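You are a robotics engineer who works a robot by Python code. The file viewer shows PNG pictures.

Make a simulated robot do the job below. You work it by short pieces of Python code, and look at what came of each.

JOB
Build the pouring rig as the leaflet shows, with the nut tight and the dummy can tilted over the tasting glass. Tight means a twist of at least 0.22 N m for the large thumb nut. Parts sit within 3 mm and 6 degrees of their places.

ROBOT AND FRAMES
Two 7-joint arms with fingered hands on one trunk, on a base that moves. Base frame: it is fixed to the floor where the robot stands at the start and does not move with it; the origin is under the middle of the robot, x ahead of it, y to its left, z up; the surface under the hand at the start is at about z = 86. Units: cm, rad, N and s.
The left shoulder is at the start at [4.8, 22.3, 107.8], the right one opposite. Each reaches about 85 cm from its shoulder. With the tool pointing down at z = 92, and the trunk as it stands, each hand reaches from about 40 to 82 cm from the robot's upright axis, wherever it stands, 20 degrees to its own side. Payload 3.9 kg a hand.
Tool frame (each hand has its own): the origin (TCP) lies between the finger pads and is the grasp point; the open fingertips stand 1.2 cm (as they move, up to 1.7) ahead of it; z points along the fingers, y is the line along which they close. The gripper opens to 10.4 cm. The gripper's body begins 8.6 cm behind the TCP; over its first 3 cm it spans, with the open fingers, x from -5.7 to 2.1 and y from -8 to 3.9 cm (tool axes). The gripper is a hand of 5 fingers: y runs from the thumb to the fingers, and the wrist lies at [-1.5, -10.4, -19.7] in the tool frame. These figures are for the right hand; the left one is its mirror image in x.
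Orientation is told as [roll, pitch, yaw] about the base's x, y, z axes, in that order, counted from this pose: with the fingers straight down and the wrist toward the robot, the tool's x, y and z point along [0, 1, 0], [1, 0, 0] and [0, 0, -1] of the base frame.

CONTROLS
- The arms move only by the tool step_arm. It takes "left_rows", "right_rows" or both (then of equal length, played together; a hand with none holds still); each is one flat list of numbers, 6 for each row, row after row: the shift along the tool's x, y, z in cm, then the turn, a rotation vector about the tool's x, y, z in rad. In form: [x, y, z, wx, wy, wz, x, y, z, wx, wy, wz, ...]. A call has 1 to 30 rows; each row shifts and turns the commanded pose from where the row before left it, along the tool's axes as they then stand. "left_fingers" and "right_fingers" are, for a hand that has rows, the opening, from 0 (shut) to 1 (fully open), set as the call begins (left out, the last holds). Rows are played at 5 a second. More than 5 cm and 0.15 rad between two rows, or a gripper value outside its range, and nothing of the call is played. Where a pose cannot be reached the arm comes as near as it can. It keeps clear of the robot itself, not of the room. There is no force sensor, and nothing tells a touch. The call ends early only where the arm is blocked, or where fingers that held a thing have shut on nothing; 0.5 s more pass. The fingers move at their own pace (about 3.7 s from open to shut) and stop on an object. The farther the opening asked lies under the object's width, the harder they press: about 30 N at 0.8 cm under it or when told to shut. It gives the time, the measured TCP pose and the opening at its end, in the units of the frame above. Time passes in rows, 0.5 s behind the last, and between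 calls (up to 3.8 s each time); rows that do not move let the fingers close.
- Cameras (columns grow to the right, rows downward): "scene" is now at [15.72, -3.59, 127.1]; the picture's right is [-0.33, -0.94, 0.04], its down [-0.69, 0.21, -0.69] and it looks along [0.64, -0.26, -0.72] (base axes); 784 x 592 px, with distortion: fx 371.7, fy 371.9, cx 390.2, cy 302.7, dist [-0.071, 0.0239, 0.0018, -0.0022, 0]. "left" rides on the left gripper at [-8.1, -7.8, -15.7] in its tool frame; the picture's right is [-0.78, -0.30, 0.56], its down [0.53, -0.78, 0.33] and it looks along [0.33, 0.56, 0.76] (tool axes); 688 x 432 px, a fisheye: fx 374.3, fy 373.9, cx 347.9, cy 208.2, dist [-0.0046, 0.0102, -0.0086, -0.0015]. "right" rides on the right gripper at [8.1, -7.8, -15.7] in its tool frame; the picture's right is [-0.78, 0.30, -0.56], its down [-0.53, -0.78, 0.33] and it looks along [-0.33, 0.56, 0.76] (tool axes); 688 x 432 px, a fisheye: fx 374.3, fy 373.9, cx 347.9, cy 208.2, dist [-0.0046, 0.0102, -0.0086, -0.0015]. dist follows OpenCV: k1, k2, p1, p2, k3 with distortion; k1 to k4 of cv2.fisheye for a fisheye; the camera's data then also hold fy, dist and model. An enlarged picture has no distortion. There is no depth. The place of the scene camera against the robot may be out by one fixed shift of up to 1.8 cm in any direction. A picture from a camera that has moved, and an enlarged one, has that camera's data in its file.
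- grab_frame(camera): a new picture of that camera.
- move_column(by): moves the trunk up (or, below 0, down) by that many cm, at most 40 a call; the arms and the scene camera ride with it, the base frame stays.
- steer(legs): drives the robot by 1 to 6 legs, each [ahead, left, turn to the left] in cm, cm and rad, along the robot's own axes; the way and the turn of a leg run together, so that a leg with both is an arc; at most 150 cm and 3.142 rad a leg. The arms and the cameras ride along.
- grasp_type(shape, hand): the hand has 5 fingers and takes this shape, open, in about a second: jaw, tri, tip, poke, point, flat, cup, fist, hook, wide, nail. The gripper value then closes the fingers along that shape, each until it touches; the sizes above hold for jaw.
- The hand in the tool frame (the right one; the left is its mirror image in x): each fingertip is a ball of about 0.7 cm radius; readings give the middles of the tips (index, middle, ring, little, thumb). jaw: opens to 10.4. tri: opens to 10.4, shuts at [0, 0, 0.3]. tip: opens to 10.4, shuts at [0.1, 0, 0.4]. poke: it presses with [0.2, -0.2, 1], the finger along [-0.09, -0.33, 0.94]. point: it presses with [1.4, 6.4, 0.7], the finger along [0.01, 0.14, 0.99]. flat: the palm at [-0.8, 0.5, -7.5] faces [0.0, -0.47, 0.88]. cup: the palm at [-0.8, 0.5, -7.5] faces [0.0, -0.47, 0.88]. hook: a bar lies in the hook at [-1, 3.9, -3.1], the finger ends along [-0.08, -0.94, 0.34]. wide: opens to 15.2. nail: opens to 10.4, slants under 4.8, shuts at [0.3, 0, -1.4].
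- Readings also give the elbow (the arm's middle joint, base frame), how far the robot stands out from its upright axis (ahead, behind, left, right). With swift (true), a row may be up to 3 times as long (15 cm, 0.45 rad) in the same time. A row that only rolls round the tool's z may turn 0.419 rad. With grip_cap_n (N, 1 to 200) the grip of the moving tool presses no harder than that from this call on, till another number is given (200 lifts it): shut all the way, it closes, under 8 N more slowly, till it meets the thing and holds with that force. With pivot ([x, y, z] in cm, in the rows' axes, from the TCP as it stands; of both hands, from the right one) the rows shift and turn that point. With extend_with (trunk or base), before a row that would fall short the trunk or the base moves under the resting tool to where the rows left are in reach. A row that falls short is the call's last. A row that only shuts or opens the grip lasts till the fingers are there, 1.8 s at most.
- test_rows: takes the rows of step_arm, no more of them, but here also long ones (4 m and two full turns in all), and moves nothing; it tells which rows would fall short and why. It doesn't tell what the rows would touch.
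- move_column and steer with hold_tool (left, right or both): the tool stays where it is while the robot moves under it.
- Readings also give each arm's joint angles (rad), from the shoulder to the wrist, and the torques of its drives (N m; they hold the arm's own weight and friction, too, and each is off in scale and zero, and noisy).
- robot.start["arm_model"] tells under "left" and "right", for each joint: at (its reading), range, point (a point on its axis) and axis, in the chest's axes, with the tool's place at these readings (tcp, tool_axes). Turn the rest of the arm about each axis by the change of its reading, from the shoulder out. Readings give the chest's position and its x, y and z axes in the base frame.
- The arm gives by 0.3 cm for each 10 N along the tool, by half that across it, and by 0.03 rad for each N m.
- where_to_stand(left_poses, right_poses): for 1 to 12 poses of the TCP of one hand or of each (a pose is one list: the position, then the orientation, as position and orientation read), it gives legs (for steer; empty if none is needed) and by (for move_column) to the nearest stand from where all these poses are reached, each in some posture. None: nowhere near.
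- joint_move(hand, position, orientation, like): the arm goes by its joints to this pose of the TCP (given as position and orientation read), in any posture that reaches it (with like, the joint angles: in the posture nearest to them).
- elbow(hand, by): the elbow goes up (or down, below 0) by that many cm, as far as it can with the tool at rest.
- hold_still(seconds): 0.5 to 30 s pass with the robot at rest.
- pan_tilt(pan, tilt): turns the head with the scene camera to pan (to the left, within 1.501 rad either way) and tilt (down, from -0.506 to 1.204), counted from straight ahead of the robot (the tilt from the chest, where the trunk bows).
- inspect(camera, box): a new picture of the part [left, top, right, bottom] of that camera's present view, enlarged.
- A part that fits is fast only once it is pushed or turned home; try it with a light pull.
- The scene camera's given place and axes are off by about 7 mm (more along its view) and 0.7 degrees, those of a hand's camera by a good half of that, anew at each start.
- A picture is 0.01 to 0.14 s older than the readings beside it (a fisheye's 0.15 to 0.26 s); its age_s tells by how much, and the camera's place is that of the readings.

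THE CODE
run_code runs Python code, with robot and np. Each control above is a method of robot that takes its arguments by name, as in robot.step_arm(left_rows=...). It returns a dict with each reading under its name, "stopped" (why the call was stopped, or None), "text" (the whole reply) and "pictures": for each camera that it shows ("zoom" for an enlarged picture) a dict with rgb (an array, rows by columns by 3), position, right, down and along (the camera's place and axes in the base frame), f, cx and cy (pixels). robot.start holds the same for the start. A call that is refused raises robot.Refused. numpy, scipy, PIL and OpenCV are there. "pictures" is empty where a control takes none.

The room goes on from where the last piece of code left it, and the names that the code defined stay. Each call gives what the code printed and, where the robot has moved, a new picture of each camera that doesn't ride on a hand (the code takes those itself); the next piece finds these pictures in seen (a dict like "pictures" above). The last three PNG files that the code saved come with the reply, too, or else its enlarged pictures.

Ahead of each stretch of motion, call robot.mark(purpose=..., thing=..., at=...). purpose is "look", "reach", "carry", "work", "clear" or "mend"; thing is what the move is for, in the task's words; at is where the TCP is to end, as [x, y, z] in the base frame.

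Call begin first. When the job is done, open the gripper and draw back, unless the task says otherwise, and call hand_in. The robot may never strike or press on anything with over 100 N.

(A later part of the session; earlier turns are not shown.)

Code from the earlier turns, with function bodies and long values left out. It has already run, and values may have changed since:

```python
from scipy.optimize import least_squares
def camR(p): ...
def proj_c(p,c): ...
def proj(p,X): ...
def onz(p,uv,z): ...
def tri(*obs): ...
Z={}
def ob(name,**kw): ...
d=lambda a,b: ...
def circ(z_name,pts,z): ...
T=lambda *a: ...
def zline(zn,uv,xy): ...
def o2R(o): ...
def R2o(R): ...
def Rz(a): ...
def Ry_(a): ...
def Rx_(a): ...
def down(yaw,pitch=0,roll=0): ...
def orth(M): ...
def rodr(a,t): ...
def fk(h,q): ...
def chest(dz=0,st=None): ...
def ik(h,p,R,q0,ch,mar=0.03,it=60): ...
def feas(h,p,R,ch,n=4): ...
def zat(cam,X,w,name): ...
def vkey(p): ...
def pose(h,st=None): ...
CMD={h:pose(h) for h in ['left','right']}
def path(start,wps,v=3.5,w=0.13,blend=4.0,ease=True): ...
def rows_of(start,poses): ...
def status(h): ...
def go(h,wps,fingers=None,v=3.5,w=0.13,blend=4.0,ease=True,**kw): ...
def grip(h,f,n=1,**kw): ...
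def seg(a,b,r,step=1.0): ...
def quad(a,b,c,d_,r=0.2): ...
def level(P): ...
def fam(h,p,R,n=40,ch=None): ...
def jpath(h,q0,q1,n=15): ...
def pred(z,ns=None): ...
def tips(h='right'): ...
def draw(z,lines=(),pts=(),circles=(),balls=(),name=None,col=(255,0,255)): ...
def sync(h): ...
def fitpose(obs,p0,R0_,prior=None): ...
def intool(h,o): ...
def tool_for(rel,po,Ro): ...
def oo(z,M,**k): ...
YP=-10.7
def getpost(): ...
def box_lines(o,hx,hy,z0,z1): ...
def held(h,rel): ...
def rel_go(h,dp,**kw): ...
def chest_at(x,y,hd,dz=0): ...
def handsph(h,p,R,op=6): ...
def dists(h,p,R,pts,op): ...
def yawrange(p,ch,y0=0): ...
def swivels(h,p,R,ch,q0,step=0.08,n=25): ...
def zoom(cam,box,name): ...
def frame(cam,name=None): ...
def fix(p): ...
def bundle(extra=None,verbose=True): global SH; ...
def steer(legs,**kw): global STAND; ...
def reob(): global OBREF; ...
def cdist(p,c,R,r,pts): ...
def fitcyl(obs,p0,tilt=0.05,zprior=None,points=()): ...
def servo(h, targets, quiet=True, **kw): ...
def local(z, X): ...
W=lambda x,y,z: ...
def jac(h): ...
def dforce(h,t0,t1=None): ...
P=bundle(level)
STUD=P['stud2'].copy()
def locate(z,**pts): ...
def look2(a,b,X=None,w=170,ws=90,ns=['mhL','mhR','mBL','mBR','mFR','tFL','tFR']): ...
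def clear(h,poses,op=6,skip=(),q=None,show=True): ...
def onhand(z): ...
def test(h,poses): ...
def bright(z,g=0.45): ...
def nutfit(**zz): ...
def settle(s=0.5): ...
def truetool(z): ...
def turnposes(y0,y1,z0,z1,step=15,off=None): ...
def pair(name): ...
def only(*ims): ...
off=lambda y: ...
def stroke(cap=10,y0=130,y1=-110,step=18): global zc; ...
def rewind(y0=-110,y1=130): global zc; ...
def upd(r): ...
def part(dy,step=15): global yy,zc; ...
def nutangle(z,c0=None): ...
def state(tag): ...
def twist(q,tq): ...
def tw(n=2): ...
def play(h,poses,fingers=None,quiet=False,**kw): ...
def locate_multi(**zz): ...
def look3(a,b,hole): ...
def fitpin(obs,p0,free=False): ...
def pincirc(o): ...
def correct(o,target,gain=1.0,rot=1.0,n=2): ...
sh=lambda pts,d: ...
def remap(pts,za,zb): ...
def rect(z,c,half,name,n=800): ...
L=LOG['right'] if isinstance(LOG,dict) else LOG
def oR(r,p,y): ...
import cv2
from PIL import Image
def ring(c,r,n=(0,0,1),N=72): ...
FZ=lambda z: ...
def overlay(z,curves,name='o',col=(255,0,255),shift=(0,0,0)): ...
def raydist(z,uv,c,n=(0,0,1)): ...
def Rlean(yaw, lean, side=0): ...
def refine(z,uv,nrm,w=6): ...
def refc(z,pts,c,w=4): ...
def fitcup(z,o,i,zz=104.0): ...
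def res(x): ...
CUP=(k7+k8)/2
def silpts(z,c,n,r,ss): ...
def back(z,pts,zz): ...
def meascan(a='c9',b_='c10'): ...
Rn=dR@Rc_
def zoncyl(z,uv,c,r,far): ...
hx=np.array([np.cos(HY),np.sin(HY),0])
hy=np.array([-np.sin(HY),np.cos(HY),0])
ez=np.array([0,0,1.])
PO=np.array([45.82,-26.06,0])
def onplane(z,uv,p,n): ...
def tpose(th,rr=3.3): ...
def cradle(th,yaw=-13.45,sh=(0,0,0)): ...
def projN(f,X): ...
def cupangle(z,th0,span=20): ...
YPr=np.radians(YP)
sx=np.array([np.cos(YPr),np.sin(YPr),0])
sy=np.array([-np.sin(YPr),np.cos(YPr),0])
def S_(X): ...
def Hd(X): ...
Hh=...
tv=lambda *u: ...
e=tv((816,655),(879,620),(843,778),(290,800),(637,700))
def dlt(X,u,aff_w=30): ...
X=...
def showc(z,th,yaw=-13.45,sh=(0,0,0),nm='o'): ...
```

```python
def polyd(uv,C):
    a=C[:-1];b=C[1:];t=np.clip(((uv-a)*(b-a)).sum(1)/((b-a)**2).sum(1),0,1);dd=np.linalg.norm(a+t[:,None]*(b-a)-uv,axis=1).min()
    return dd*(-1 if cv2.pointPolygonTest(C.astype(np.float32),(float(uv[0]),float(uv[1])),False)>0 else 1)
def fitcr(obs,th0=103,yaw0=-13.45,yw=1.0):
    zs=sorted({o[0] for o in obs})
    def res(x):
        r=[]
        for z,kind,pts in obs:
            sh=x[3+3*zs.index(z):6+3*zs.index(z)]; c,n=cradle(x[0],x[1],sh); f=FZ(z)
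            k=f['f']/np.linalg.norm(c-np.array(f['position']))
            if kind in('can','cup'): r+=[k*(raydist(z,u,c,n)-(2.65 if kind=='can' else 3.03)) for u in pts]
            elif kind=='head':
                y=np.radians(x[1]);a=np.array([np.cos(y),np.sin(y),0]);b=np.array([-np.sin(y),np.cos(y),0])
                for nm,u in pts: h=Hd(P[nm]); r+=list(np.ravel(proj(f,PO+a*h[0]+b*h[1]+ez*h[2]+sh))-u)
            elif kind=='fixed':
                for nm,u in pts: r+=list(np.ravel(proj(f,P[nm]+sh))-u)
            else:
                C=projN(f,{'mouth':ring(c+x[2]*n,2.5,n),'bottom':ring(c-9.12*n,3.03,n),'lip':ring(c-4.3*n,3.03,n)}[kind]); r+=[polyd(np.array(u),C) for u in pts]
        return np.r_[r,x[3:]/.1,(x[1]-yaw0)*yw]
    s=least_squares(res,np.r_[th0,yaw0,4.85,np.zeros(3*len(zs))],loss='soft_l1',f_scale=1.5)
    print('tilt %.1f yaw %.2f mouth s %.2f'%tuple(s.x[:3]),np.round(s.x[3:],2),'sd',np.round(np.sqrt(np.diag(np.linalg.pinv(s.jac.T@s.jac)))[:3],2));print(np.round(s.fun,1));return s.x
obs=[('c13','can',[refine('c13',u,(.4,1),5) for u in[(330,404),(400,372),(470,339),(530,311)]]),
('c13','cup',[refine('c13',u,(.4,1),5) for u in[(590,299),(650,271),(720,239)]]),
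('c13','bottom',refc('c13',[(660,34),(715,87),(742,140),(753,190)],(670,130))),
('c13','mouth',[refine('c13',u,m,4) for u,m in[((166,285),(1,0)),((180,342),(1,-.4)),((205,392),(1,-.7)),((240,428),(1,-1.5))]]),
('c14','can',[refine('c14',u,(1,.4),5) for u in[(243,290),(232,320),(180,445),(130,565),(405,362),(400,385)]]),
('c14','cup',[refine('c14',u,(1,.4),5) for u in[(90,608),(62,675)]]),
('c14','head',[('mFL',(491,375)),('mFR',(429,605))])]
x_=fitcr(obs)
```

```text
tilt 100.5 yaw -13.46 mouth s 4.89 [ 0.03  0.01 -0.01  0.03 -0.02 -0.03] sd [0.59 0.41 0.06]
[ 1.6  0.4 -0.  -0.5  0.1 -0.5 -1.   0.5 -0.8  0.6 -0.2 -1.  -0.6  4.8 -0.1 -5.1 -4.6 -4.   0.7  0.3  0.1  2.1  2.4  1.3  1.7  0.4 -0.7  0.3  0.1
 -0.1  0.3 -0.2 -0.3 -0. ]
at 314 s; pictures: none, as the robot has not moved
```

```python
def remapobs(obs,x0,x1,zmap,w=6):
    out=[]
    c0,n0=cradle(x0[0],x0[1]);c1,n1=cradle(x1[0],x1[1])
    for z,kind,pts in obs:
        if z not in zmap: continue
        z1=zmap[z]
    return out
def autoobs(z,th,yaw,kinds,w=8):
    c,n=cradle(th,yaw);f=FZ(z);H,W=Z[z]['rgb'].shape[:2];out=[]
    ins=lambda u:8<u[0]<W-8 and 8<u[1]<H-8
    for kind,a in kinds:
        if kind in('can','cup'):
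            out.append((z,kind,[refine(z,u,m,w) for u,m in silpts(z,c,n,2.65 if kind=='can' else 3.03,a) if ins(u)]))
        else:
            s_,r={'mouth':(4.87,2.5),'bottom':(-9.12,3.03)}[kind]
            C=projN(f,ring(c+s_*n,r,n,48));ax=np.ravel(proj(f,c+s_*1.1*n))-np.ravel(proj(f,c+s_*n));ax/=np.linalg.norm(ax);pts=[]
            for i in range(0,48):
                t=C[(i+1)%48]-C[(i-1)%48];m=np.array([-t[1],t[0]])/np.linalg.norm(t)
                if m@(C[i]-C.mean(0))<0:m=-m
                if m@ax>.45 and ins(C[i]) and i%2==0: pts.append(refine(z,C[i],m,w))
            out.append((z,kind,pts))
    return out
def showobs(z,obs,x,nm):
    showc(z,x[0],x[1],nm=nm);im=np.array(Image.open(nm+'.png'))
    for o in obs:
        if o[0]==z and o[1] not in('head','fixed'):
            for u in o[2]: cv2.circle(im,tuple(np.round(u).astype(int)),3,(0,255,0),1)
    Image.fromarray(im).save(nm+'.png')
c,n=cradle(100.5);print([np.round(u) for u,m in silpts('c13',c,n,2.65,([0],[0]))],[np.round(u) for u,m in silpts('c14',c,n,2.65,([0],[0]))])
play('right',[tpose(98.5),tpose(100.5)])
zat('scene',[36,-24.5,107],150,'c15'); zat('right',[38.5,-25.5,109.5],330,'c16')
```

```text
[array([336., 176.]), array([420., 360.])] [array([385., 437.]), array([200., 390.])]
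right t 315.1 p [ 37.96 -15.77 111.35] o [-16.6   1.8  77. ] err [0.097 0.254 0.022] [-0.69 -0.35 -0.  ] grip 7.11 
   q [2.251, 1.676, -1.958, 2.306, 1.922, -1.187, -0.801] tq [2.63, -6.66, 4.64, -1.29, 0.07, 0.26, 0.13] elbow [7.35, -40.85, 123.22]
at 315 s; pictures: scene, c15.png, c16.png
```

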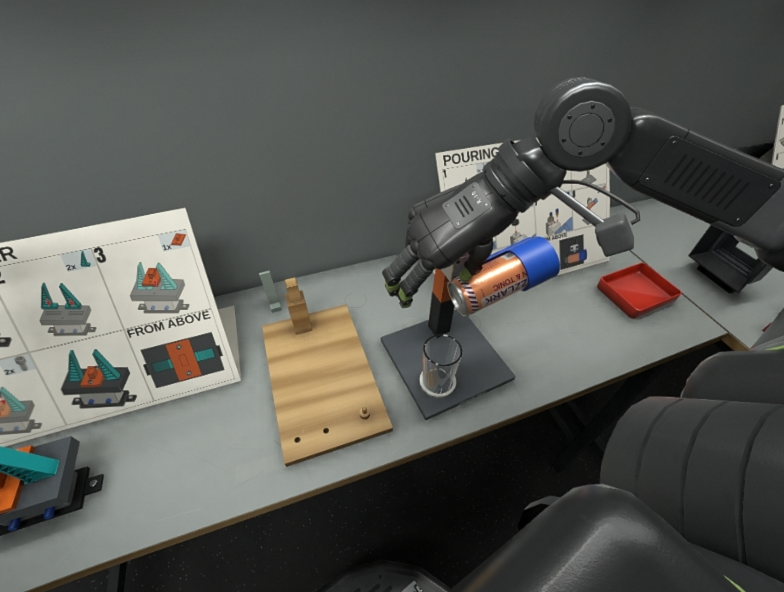

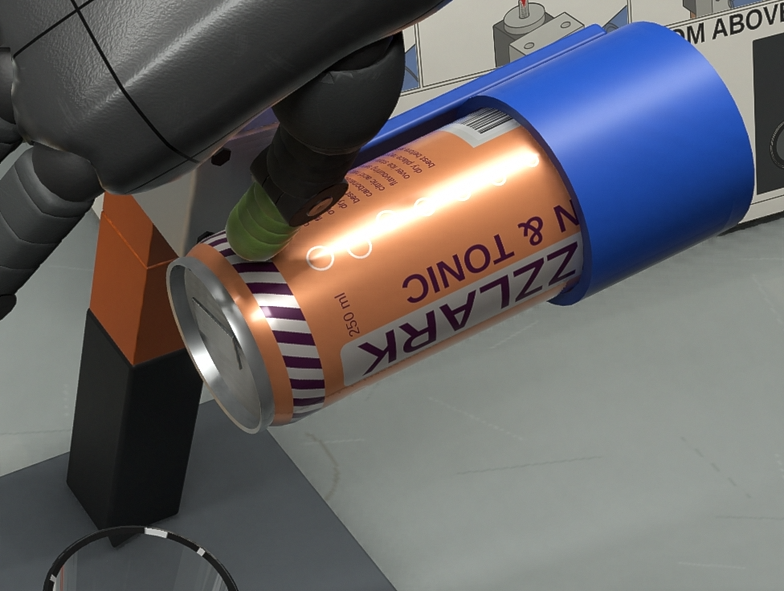

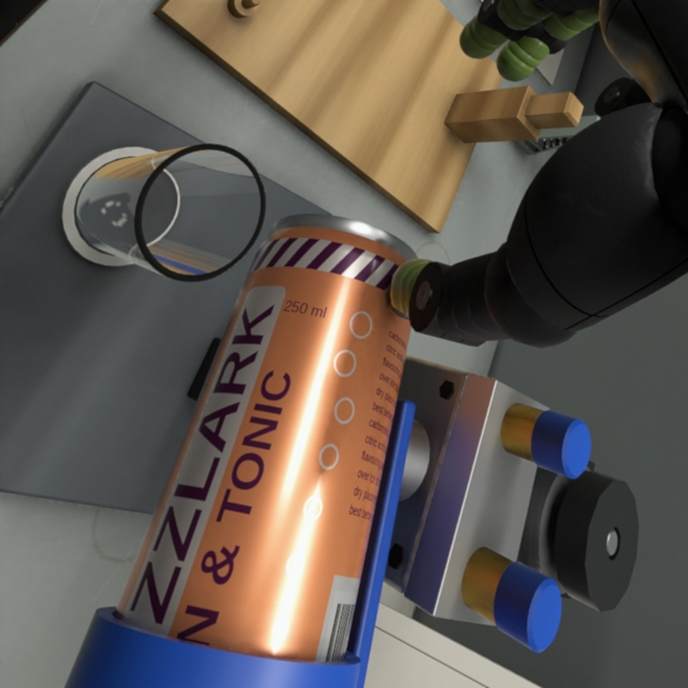

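```python
KS=[('can',([],[-3,-1.5,0,1.5])),('cup',([],[-5,-6.5,-8])),('bottom',0),('mouth',0)]
KH=[('can',([],[-3.5,-2.5,-1.5,1.8])),('cup',([],[-4.6,-5]))]
obs=autoobs('c15',102.5,-13.45,KS,5)+autoobs('c16',102.5,-13.45,KH,7)+[('c16','head',[('mFL',(496,380)),('mFR',(435,615))])]
x_=fitcr(obs);showobs('c15',obs,x_,'o1');showobs('c16',obs,x_,'o2')
```

```text
tilt 102.8 yaw -13.39 mouth s 4.89 [ 0.02 -0.02 -0.01  0.02  0.1   0.1 ] sd [0.52 0.35 0.04]
[-0.6 -0.  -0.2  0.   0.2 -0.1 -0.7 -0.8  1.6  2.4 -0.8 -0.6 -0.8 -0.7  4.1 -0.5  0.8  0.5  0.4  0.3 -1.3 -0.2  0.3  0.6  0.7 -1.5 -2.   0.3  0.4
 -3.2 -4.3  1.4  1.4  1.2  1.  -1.3 -0.5  0.2 -0.2 -0.1  0.2  1.   1.   0.1]
at 315 s; pictures: o1.png, o2.png
```

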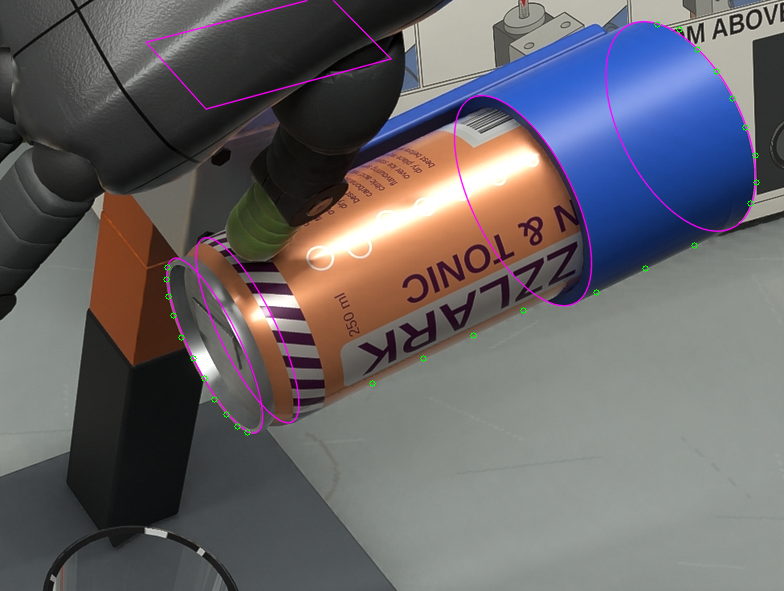

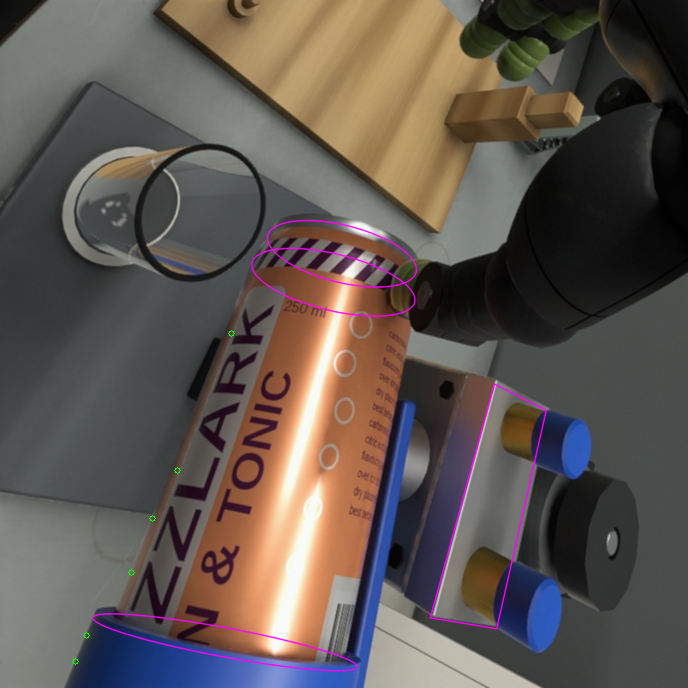

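```python
pc_,_=CMD['right']
play('right',[(pc_+[0,-.03,-.2],Rn)])
zat('scene',[36,-24.5,107],150,'c15'); zat('right',[38.5,-25.5,109.5],330,'c16')
obs=autoobs('c15',105,-13.45,KS,5)+autoobs('c16',105,-13.45,KH,7)
x_=fitcr(obs,yw=5);showobs('c15',obs,x_,'o1');showobs('c16',obs,x_,'o2')
```

```text
right t 315.8 p [ 37.86 -15.85 111.15] o [-16.6   1.8  77. ] err [-0.003  0.204  0.022] [-0.69 -0.35 -0.  ] grip 7.36 
   q [2.248, 1.679, -1.96, 2.309, 1.918, -1.183, -0.803] tq [2.96, -5.64, 4.92, -1.61, -0.05, -0.07, 0.09] elbow [7.06, -40.61, 123.18]
tilt 105.9 yaw -13.44 mouth s 4.87 [ 0.01 -0.02  0.   -0.01  0.01  0.  ] sd [0.38 0.18 0.03]
[-0.8 -0.1  0.2  0.6 -0.4 -0.9  1.3 -1.1 -0.3  0.8 -0.2 -0.2 -0.2  0.8 -0.   0.2  0.5  0.4  0.3  0.5 -2.1 -0.2  0.5  0.7  0.7 -1.1 -1.8  0.5  0.6
 -4.3 -3.3  1.2  1.1  0.1 -0.2  0.  -0.1  0.1  0.   0.1]
at 316 s; pictures: scene, c16.png, o1.png, o2.png
```

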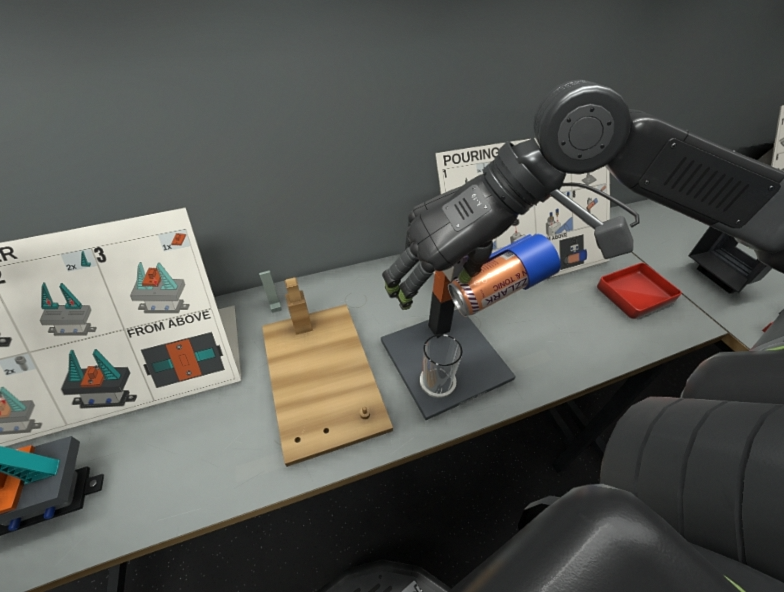

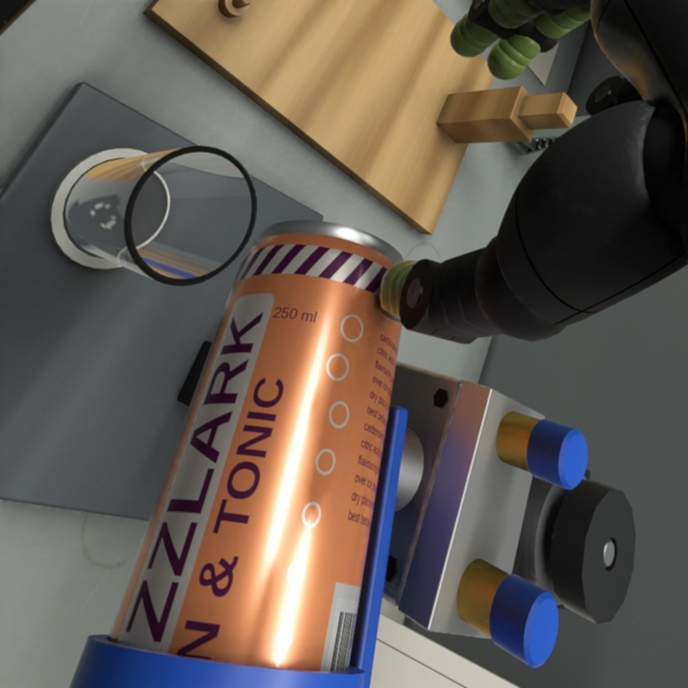

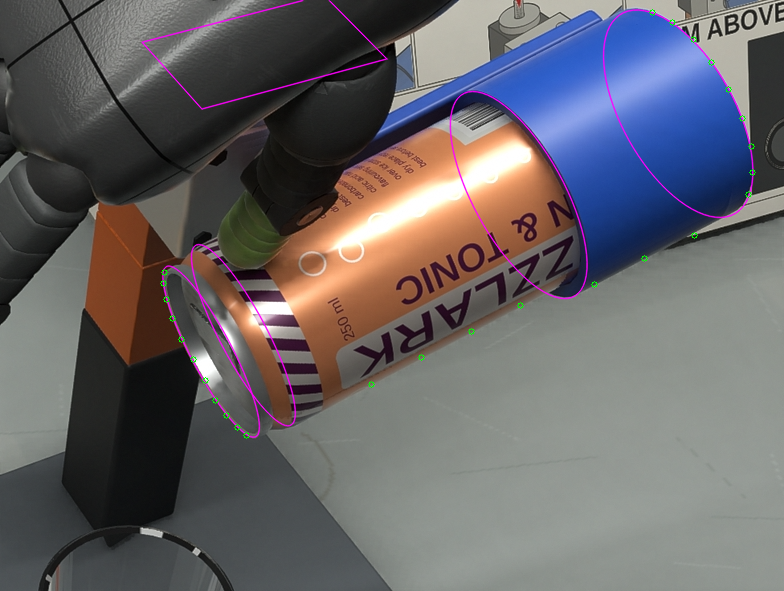

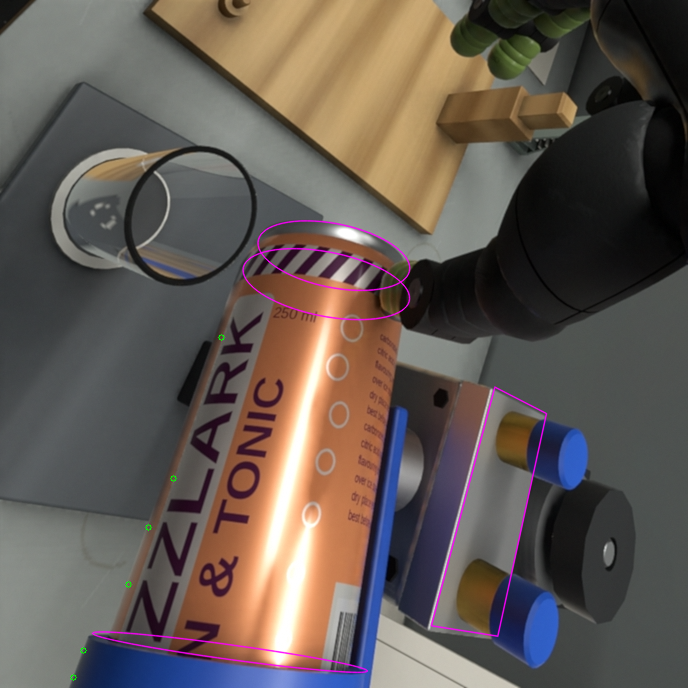

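```python
zat('right',STUD,90,'d1')
try: print(nutangle('d1'))
except Exception as e: print('err',e)
print(S_(CUP))
c,n=cradle(105.7)
cp=c-7.6*n   # point on the cup's axis
Rq=Rlean(100,20)
TH=pose('right')[1].T@(tips()[4]-pose('right')[0]); print(TH)
TH=np.array([0,-4.44,0.25])
def ppose(gap): return (cp-hx*(3.03+.75+gap)-Rq@TH+[0,0,.3],Rq)
pc_,_=CMD['right']
ps=path(CMD['right'],[(pc_+[-.3,.3,2.2],Rn),(pc_+[0,0,2.6]-hx*5.5-hy*4,Rlean(90,19)),(ppose(1.8)[0]+[0,0,.4],Rq),ppose(.5)],v=2,blend=2)
test('right',ps)
for p_,R_ in ps:
    H=handsph('right',p_,R_,7.3); H=np.array(H)
    dlt_=H[:,:3]-c; s_=dlt_@n; rad=np.linalg.norm(dlt_-s_[:,None]*n,axis=1)
    rr=np.where(s_<-4.0,3.03,2.65); ds=np.maximum(np.maximum(s_-4.9,-9.12-s_),0)
    dist=np.hypot(np.maximum(rad-rr,0),ds)-H[:,3]; i=np.argsort(dist)[:1]
    nt=(H[:,:3]-p_)@R_; m=nt[:,1]>0
    print(np.round(p_,1),np.round(dist[i],2),np.round(nt[i],1),'fingers',round(dist[m].min(),1), np.round(ik('right',p_,R_,np.array(L[-1][1]),chest())[0],2))
```

```text
(np.float64(11.8), np.float64(0.203), array([[ 47.474, -25.794, 112.966],
       [ 47.081, -25.015, 112.966],
       [ 46.35 , -24.538, 112.966],
       [ 45.479, -24.49 , 112.966],
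       [ 44.7  , -24.883, 112.966],
       [ 44.223, -25.614, 112.966],
       [ 44.175, -26.485, 112.966],
       [ 44.569, -27.264, 112.966],
       [ 45.299, -27.741, 112.966],
       [ 46.17 , -27.789, 112.966],
       [ 46.949, -27.395, 112.966],
       [ 47.426, -26.665, 112.966],
       [ 47.474, -25.794, 112.966]]))
[ -9.884   0.336 104.   ]
[ 0.01 -4.25  0.28]
every row is in reach
[ 37.8 -16.  111.8] [0.74] [[-0.  -4.3  0.2]] fingers 6.3 [ 2.25  1.68 -1.95  2.29  1.95 -1.2  -0.82]
[ 37.1 -16.1 113. ] [1.83] [[-0.  -4.4  0.2]] fingers 6.5 [ 2.28  1.69 -1.92  2.29  1.98 -1.25 -0.83]
[ 35.8 -16.6 113.4] [2.25] [[-0.  -4.3  0.2]] fingers 6.3 [ 2.3   1.74 -1.9   2.3   2.03 -1.3  -0.89]
[ 34.1 -17.4 113.6] [2.49] [[ 0.  -4.3  0.2]] fingers 5.9 [ 2.31  1.81 -1.88  2.31  2.08 -1.37 -0.99]
[ 32.5 -18.3 113.6] [2.84] [[ 0.  -4.4  0.2]] fingers 5.8 [ 2.32  1.87 -1.86  2.31  2.12 -1.44 -1.08]
[ 31.3 -19.4 113.4] [2.88] [[ 0.  -4.4  0.2]] fingers 5.7 [ 2.32  1.92 -1.84  2.29  2.15 -1.5  -1.16]
[ 30.5 -20.9 112.9] [2.55] [[ 0.  -4.4  0.2]] fingers 5.4 [ 2.32  1.96 -1.83  2.26  2.17 -1.56 -1.25]
[ 29.7 -22.4 112.4] [1.86] [[ 0.  -4.3  0.2]] fingers 5.3 [ 2.31  2.   -1.83  2.22  2.18 -1.62 -1.34]
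[ 28.9 -23.9 111.8] [1.71] [[-0.  -4.4  0.2]] fingers 5.2 [ 2.31  2.03 -1.82  2.19  2.19 -1.68 -1.43]
[ 28.7 -25.2 111.3] [1.36] [[ 0.  -4.4  0.2]] fingers 4.7 [ 2.3   2.04 -1.83  2.15  2.19 -1.71 -1.5 ]
[ 29.1 -25.6 111. ] [0.8] [[-0.  -4.3  0.2]] fingers 4.2 [ 2.29  2.03 -1.84  2.12  2.18 -1.71 -1.53]
[ 29.4 -25.7 110.9] [0.42] [[-0.  -4.4  0.2]] fingers 3.9 [ 2.29  2.02 -1.85  2.12  2.18 -1.7  -1.53]
at 316 s; pictures: scene, d1.png
```

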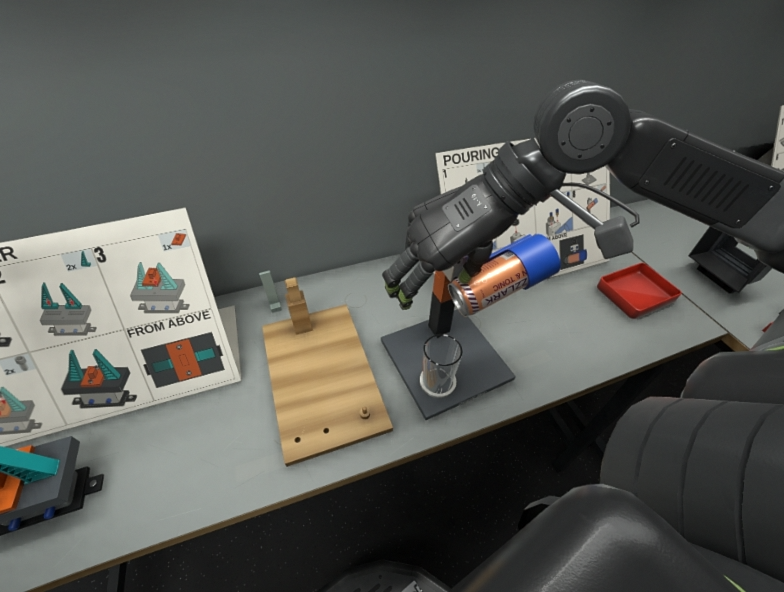

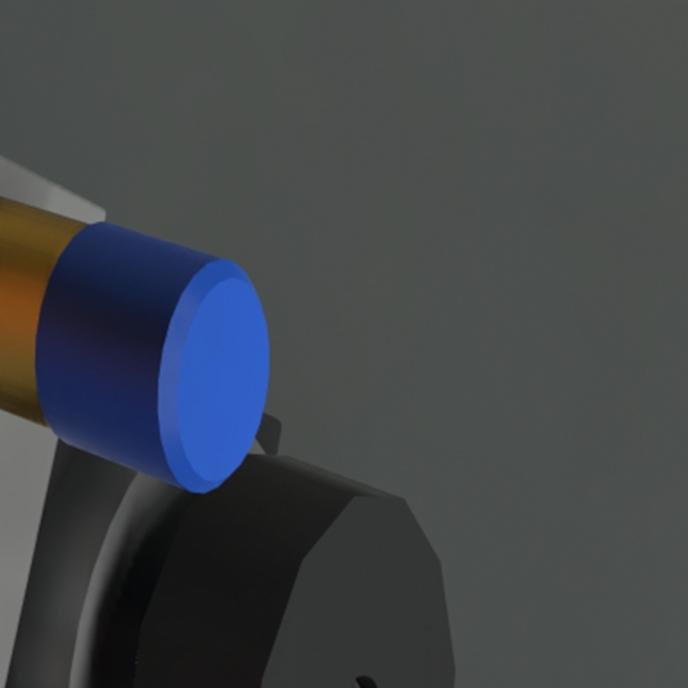

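```python
for z in('c14','c16'):
    print(z,nutangle(z)[:2])
Rq=Rlean(88,18)
ps=path(CMD['right'],[(pc_+[-.3,.3,2.2],Rn),(pc_+[0,0,2.6]-hx*5.5-hy*4,Rlean(83,17.5)),(ppose(1.8)[0]+[0,0,.4],Rq),ppose(.45)],v=2,blend=2)
for p_,R_ in ps:
    H=np.array(handsph('right',p_,R_,7.3))
    dlt_=H[:,:3]-c; s_=dlt_@n; rad=np.linalg.norm(dlt_-s_[:,None]*n,axis=1)
    dist=np.hypot(np.maximum(rad-np.where(s_<-4.0,3.03,2.65),0),np.maximum(np.maximum(s_-4.9,-9.12-s_),0))-H[:,3]
    assert dist.min()>.25
robot.mark(purpose='mend',thing='head of the pouring rig',at=ppose(-.4)[0].tolist())
play('right',ps)
zat('scene',[38,-25.5,108],190,'d2'); zat('scene',[44,-25.6,111.5],75,'d3'); zat('right',[38.5,-27,109.5],330,'d4')
print(nutangle('d3')[:2])
```

```text
c14 (np.float64(10.8), np.float64(0.358))
c16 (np.float64(10.8), np.float64(0.362))
right t 318.5 p [ 30.37 -25.39 110.66] o [-18.3  -0.1  87.9] err [-0.061  0.198 -0.234] [ 0.05 -0.28 -0.05] grip 7.23 
   q [2.354, 2.049, -1.868, 2.176, 2.091, -1.639, -1.304] tq [0.64, -8.96, 5.95, -0.75, 0.6, 0.58, 0.01] elbow [-1.11, -37.58, 114.81]
(np.float64(11.5), np.float64(0.561))
at 318 s; pictures: scene, d2.png, d3.png, d4.png
```

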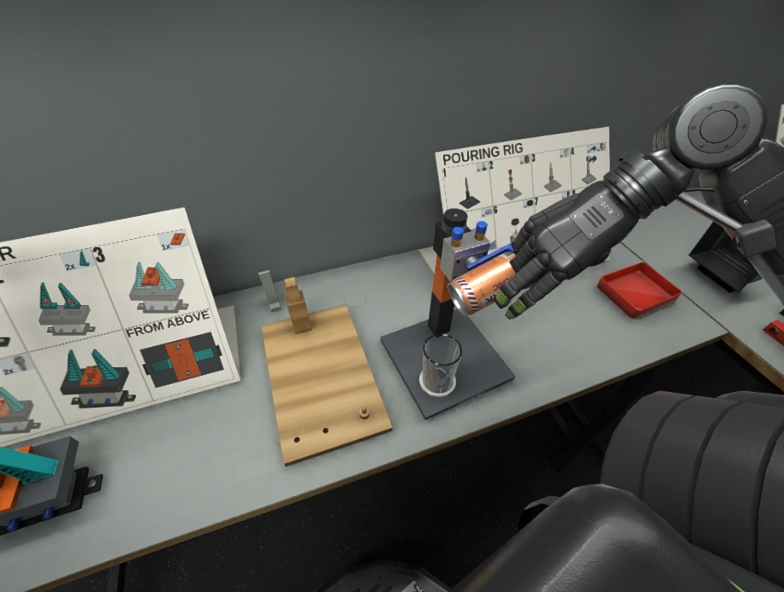

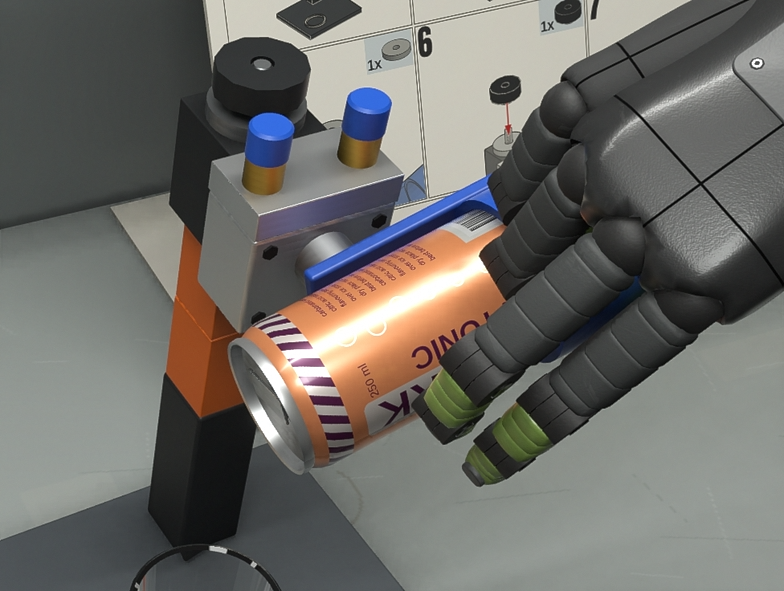

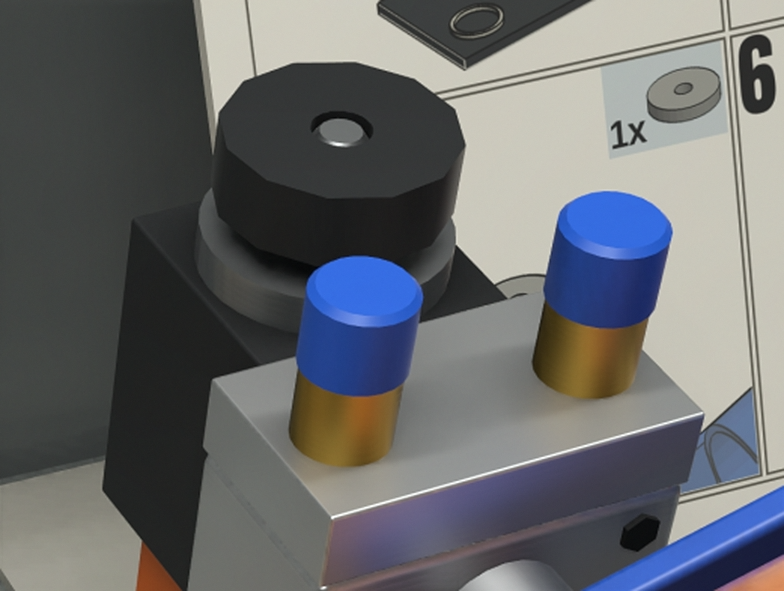

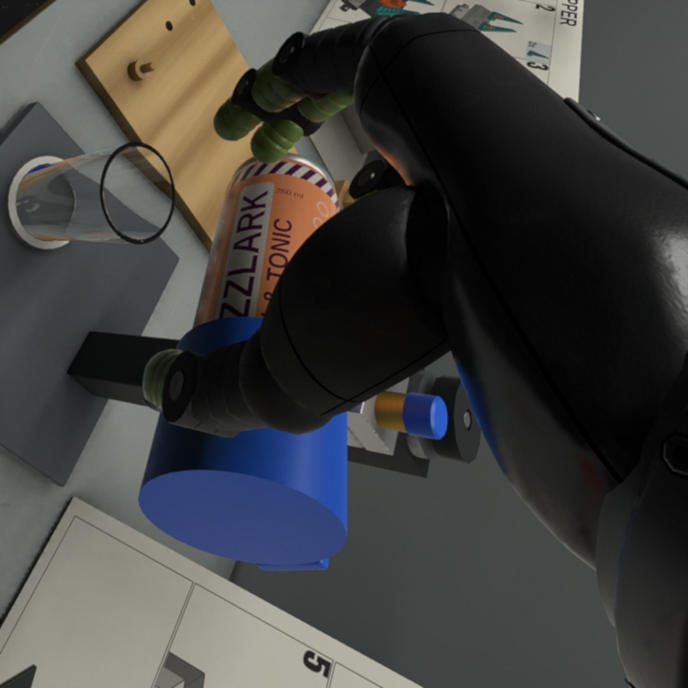

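```python
def track(z0,z1,uv,h=22,sr=50):
    a=Z[z0]['rgb'].astype(np.float32);b=Z[z1]['rgb'].astype(np.float32);u,v=map(int,uv)
    b=cv2.copyMakeBorder(b,sr,sr,sr,sr,cv2.BORDER_REPLICATE)
    r=cv2.matchTemplate(b[v-h:v+h+2*sr,u-h:u+h+2*sr],a[v-h:v+h,u-h:u+h],cv2.TM_CCOEFF_NORMED)
    j,i=np.unravel_index(r.argmax(),r.shape);sp=lambda m,c,p:.5*(m-p)/(m-2*c+p)
    return np.array(uv)+[i-sr+sp(*r[j,i-1:i+2]),j-sr+sp(*r[j-1:j+2,i])]
FT=[((332,517),111.04),((703,412),111.04),((365,290),113.4),((616,222),113.4),((213,380),111.0),((134,219),110.8)]
def headturn(z1,z0='d3'):
    A=np.array([onz(FZ(z0),u,zz)[:2] for u,zz in FT]);B=np.array([onz(FZ(z1),track(z0,z1,u,60 if zz>113 else 22),zz)[:2] for u,zz in FT])
    a=A-A.mean(0);b=B-B.mean(0);ang=np.degrees(np.arctan2((a[:,0]*b[:,1]-a[:,1]*b[:,0]).sum(),(a*b).sum()))
    st=track(z0,z1,(341,130),30);bg=track(z0,z1,(640,120),35)
    s0=onz(FZ(z0),(341,130),113)[:2];s1=onz(FZ(z1),st,113)[:2]
    a=A[:4]-s0;b=B[:4]-s1;ang2=np.degrees(np.arctan2((a[:,0]*b[:,1]-a[:,1]*b[:,0]).sum(),(a*b).sum()))
    print('head turn %.2f (about stud %.2f)'%(ang,ang2),'stud vs leaflet px',np.round(st-(341,130)-(bg-(640,120)),1),'nut',nutangle(z1)[:2])
    return ang2
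play('right',[ppose(.15),ppose(-.15)])
zat('scene',[44,-25.6,111.5],75,'d5');headturn('d5')
```

```text
right t 319.2 p [ 30.97 -25.6  110.58] o [-18.3  -0.2  87.9] err [-0.044  0.127 -0.314] [ 0.16 -0.34 -0.11] grip 7.2 
   q [2.353, 2.032, -1.878, 2.162, 2.087, -1.623, -1.307] tq [1.07, -9.14, 6.03, -0.84, 0.38, 0.67, -0.04] elbow [-0.89, -38.05, 115.23]
head turn -0.01 (about stud -0.02) stud vs leaflet px [-0.1 -0.1] nut (np.float64(11.3), np.float64(0.56))
at 319 s; pictures: scene, d5.png
```

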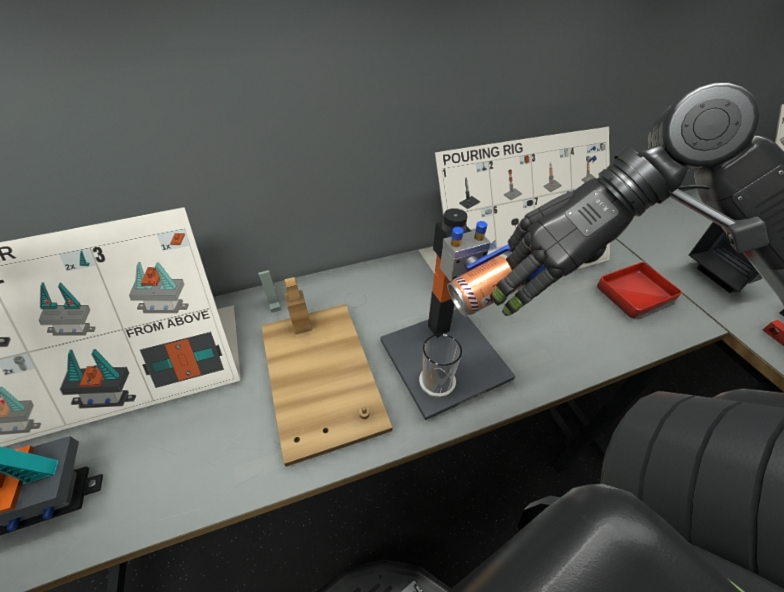

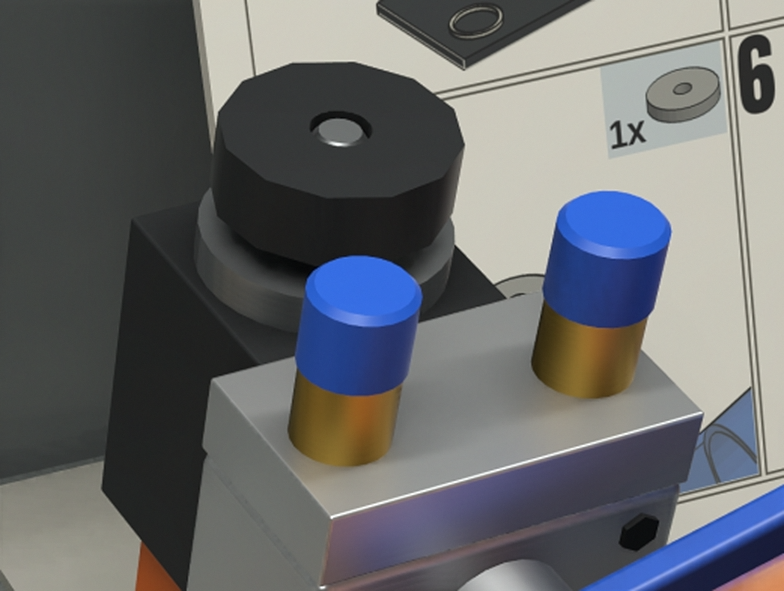

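```python
play('right',[ppose(-.4)])
zat('scene',[44,-25.6,111.5],75,'d5');headturn('d5');print(np.round((tips()[4]-cp)@np.c_[hx,hy,ez],2))
zat('right',[33,-29,110],230,'d4')
```

```text
right t 319.9 p [ 31.18 -25.62 110.64] o [-18.4  -0.1  87.8] err [-0.077  0.165 -0.254] [ 0.04 -0.45 -0.22] grip 7.68 
   q [2.379, 2.03, -1.904, 2.157, 2.077, -1.627, -1.304] tq [1.46, -8.68, 6.56, -0.48, 0.3, 0.86, -0.1] elbow [-0.46, -38.2, 115.02]
head turn 0.13 (about stud 0.17) stud vs leaflet px [-0.9 -0.1] nut (np.float64(11.3), np.float64(0.562))
[-3.66  0.09 -0.2 ]
at 320 s; pictures: scene, d5.png, d4.png
```

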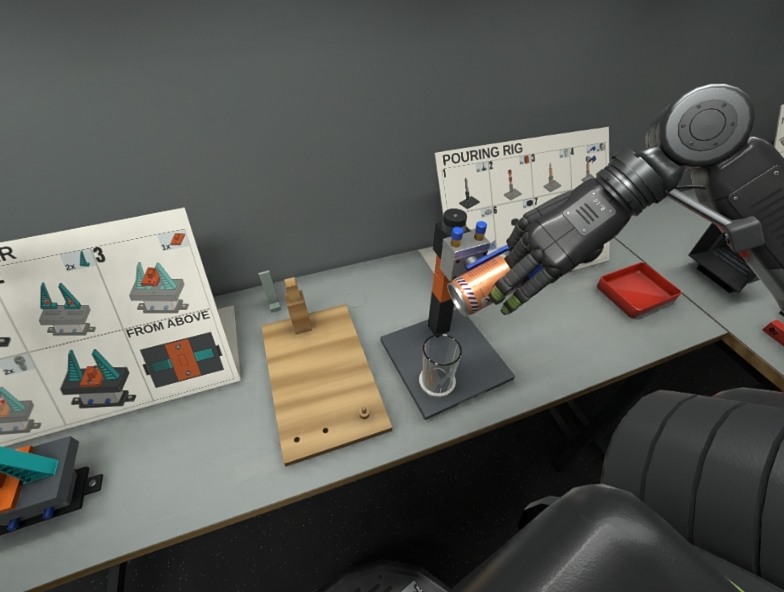

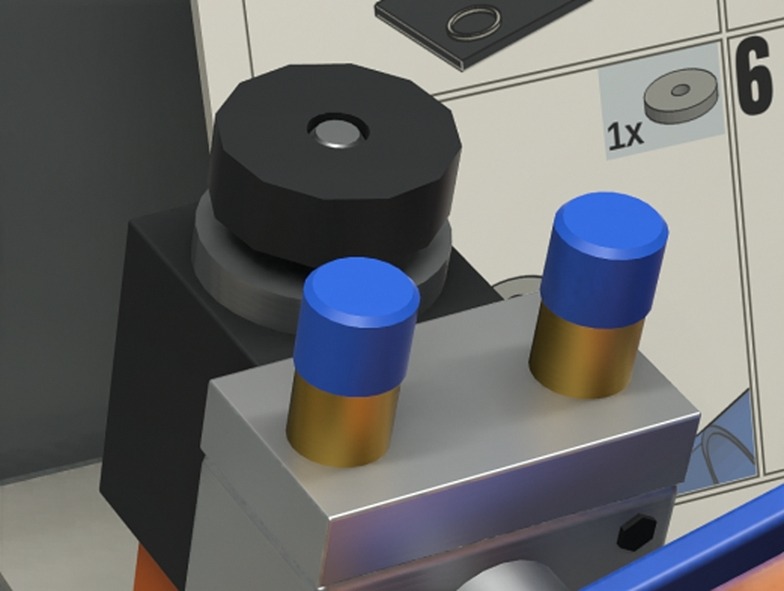

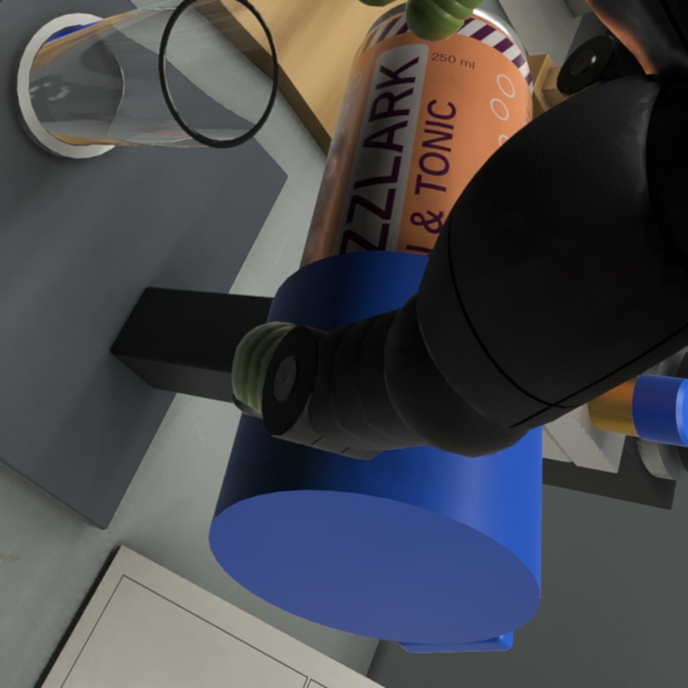

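```python
play('right',[ppose(-.6)])
zat('scene',[44,-25.6,111.5],75,'d5');headturn('d5');print(np.round((tips()[4]-cp)@np.c_[hx,hy,ez],2))
print(dforce('right',np.array([0.85,-9.05,6.0,-0.8,0.5,0.62,0.])))
```

```text
right t 320.7 p [ 31.16 -25.66 110.67] o [-18.3  -0.1  87.5] err [-0.292  0.172 -0.224] [ 0.1  -0.34 -0.51] grip 7.25 
   q [2.379, 2.026, -1.906, 2.154, 2.077, -1.623, -1.302] tq [2.41, -9.69, 6.95, -0.53, 0.4, 1.33, -0.22] elbow [-0.06, -38.25, 114.92]
head turn 0.39 (about stud 0.43) stud vs leaflet px [-1.7 -0. ] nut (np.float64(11.4), np.float64(0.562))
[-3.75  0.08 -0.07]
[-3.05   0.341 -2.737]
at 321 s; pictures: scene, d5.png
```

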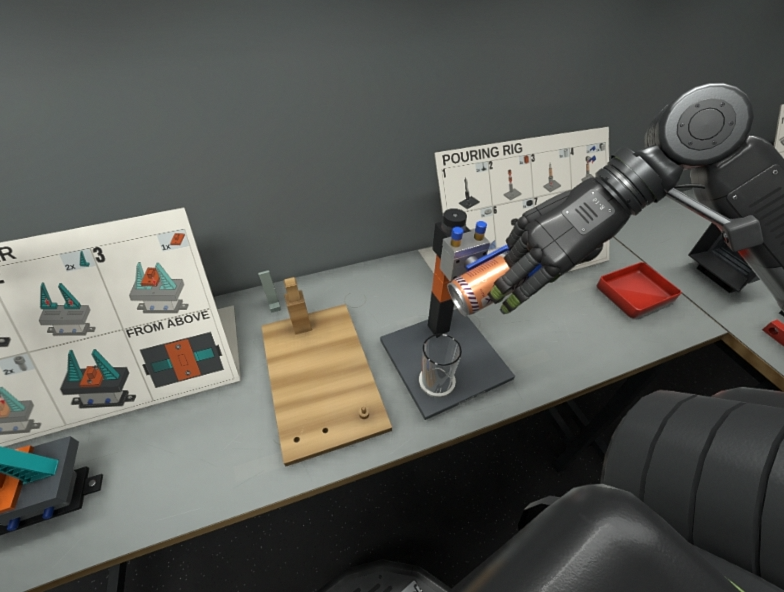

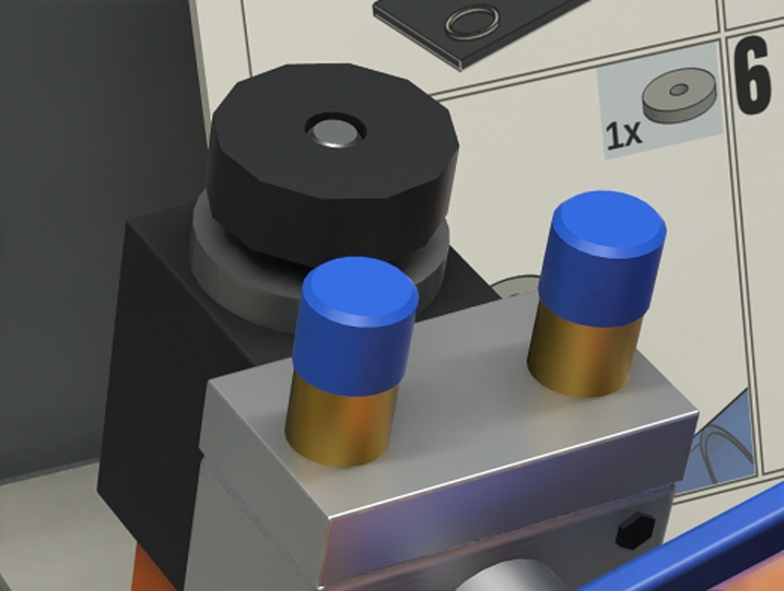

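```python
zat('scene',[39,-23,103],300,'d6'); zat('scene',[38,-25.5,108],190,'d7')
for nm,u,zz in[('plate BL',(173,390),87.33),('plate FR',(518,493),87.33),('text',(408,547),87.33),('ring',(300,530),87.6),('post foot',(318,392),87.33),('board',(85,308),87.26),('stain',(108,297),86),('tray',(742,240),88),('leafletfoot',(272,168),86),('leaflet',(578,235),87)]:
    try:
        v=track('c1','d6',u,24,20); print(nm,np.round(v-u,1),np.round(onz(FZ('d6'),v,zz)-onz(FZ('c1'),u,zz),2))
    except Exception as e: print(nm,e)
for nm,u,zz in[('post foot L',(149,510),87.33),('post foot R',(238,532),87.33),('plate BR',(280,447),87.33),('leafletfoot',(110,207),86),('sleeve',(203,415),99),('stud',(261,63),113)]:
    try:
        v=track('d2','d7',u,16,20); print(nm,np.round(v-u,1),np.round(onz(FZ('d7'),v,zz)-onz(FZ('d2'),u,zz),2))
    except Exception as e: print(nm,e)
```

```text
plate BL [ 1.7 -0.2] [0.01 0.   0.  ]
plate FR [ 1.7 -0.3] [0. 0. 0.]
text [ 1.3 -0. ] [0.   0.03 0.  ]
ring [ 2.  -0.1] [-0.02 -0.01  0.  ]
post foot [ 1.7 -0.3] [ 0.01 -0.   -0.  ]
board [ 1.8 -0. ] [-0.01 -0.   -0.  ]
stain [ 1.7 -0. ] [-0.    0.01  0.  ]
tray [ 2.  -0.4] [0.01 0.   0.  ]
leafletfoot [ 1.9 -0.1] [-0.  0.  0.]
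leaflet track.<locals>.<lambda>() missing 3 required positional arguments: 'm', 'c', and 'p'
post foot L [-1.3  0.3] [-0.01  0.02  0.  ]
post foot R [-1.4 -0.3] [ 0.01 -0.    0.  ]
plate BR [ 0.3 -0.4] [-0.02 -0.08  0.  ]
leafletfoot [-1.1  0.4] [0.   0.01 0.  ]
sleeve [-1.6 -0.2] [ 0.01 -0.    0.  ]
stud [-2.6  0.3] [0.01 0.01 0.  ]
at 321 s; pictures: d6.png, d7.png
```

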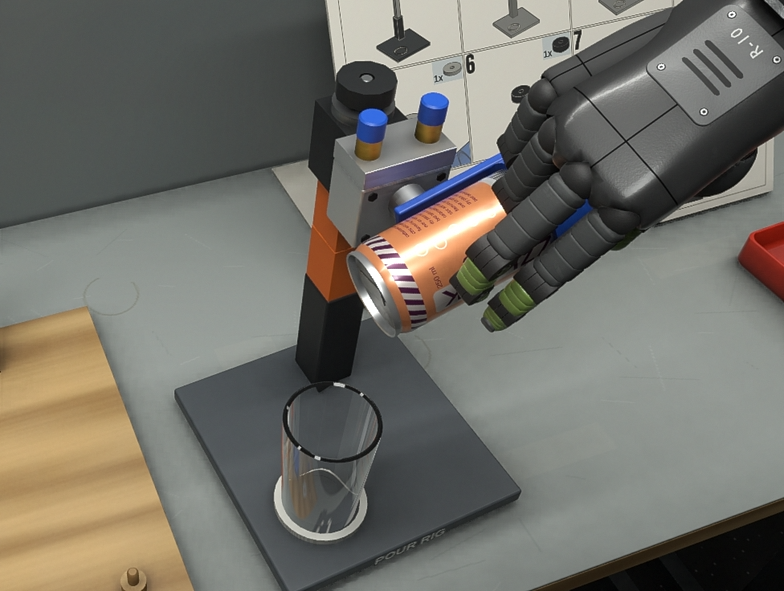

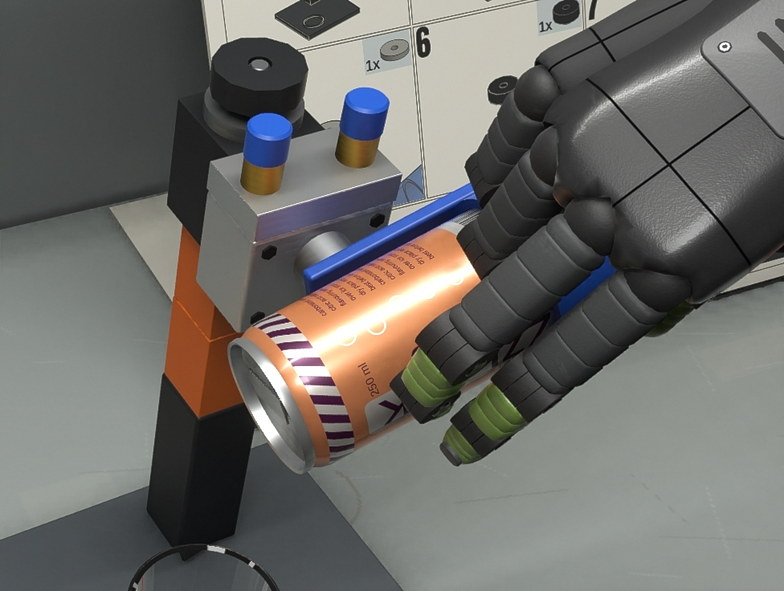

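```python
play('right',[ppose(-.85)])
zat('scene',[44,-25.6,111.5],75,'d5');headturn('d5');print(np.round((tips()[4]-cp)@np.c_[hx,hy,ez],2))
TQ0=np.array([0.85,-9.05,6.0,-0.8,0.5,0.62,0.]);print(dforce('right',TQ0))
```

```text
right t 321.2 p [ 31.19 -25.73 110.6 ] o [-18.3   0.   87.4] err [-0.505  0.16  -0.294] [-0.01 -0.28 -0.62] grip 7.34 
   q [2.377, 2.023, -1.906, 2.149, 2.077, -1.623, -1.302] tq [2.5, -9.92, 7.13, -1.0, 0.24, 1.69, -0.38] elbow [-0.25, -38.17, 114.91]
head turn 0.66 (about stud 0.68) stud vs leaflet px [-2.4 -0.5] nut (np.float64(11.5), np.float64(0.558))
[-3.72  0.02 -0.13]
[-5.241  0.618 -2.61 ]
at 321 s; pictures: scene, d5.png
```

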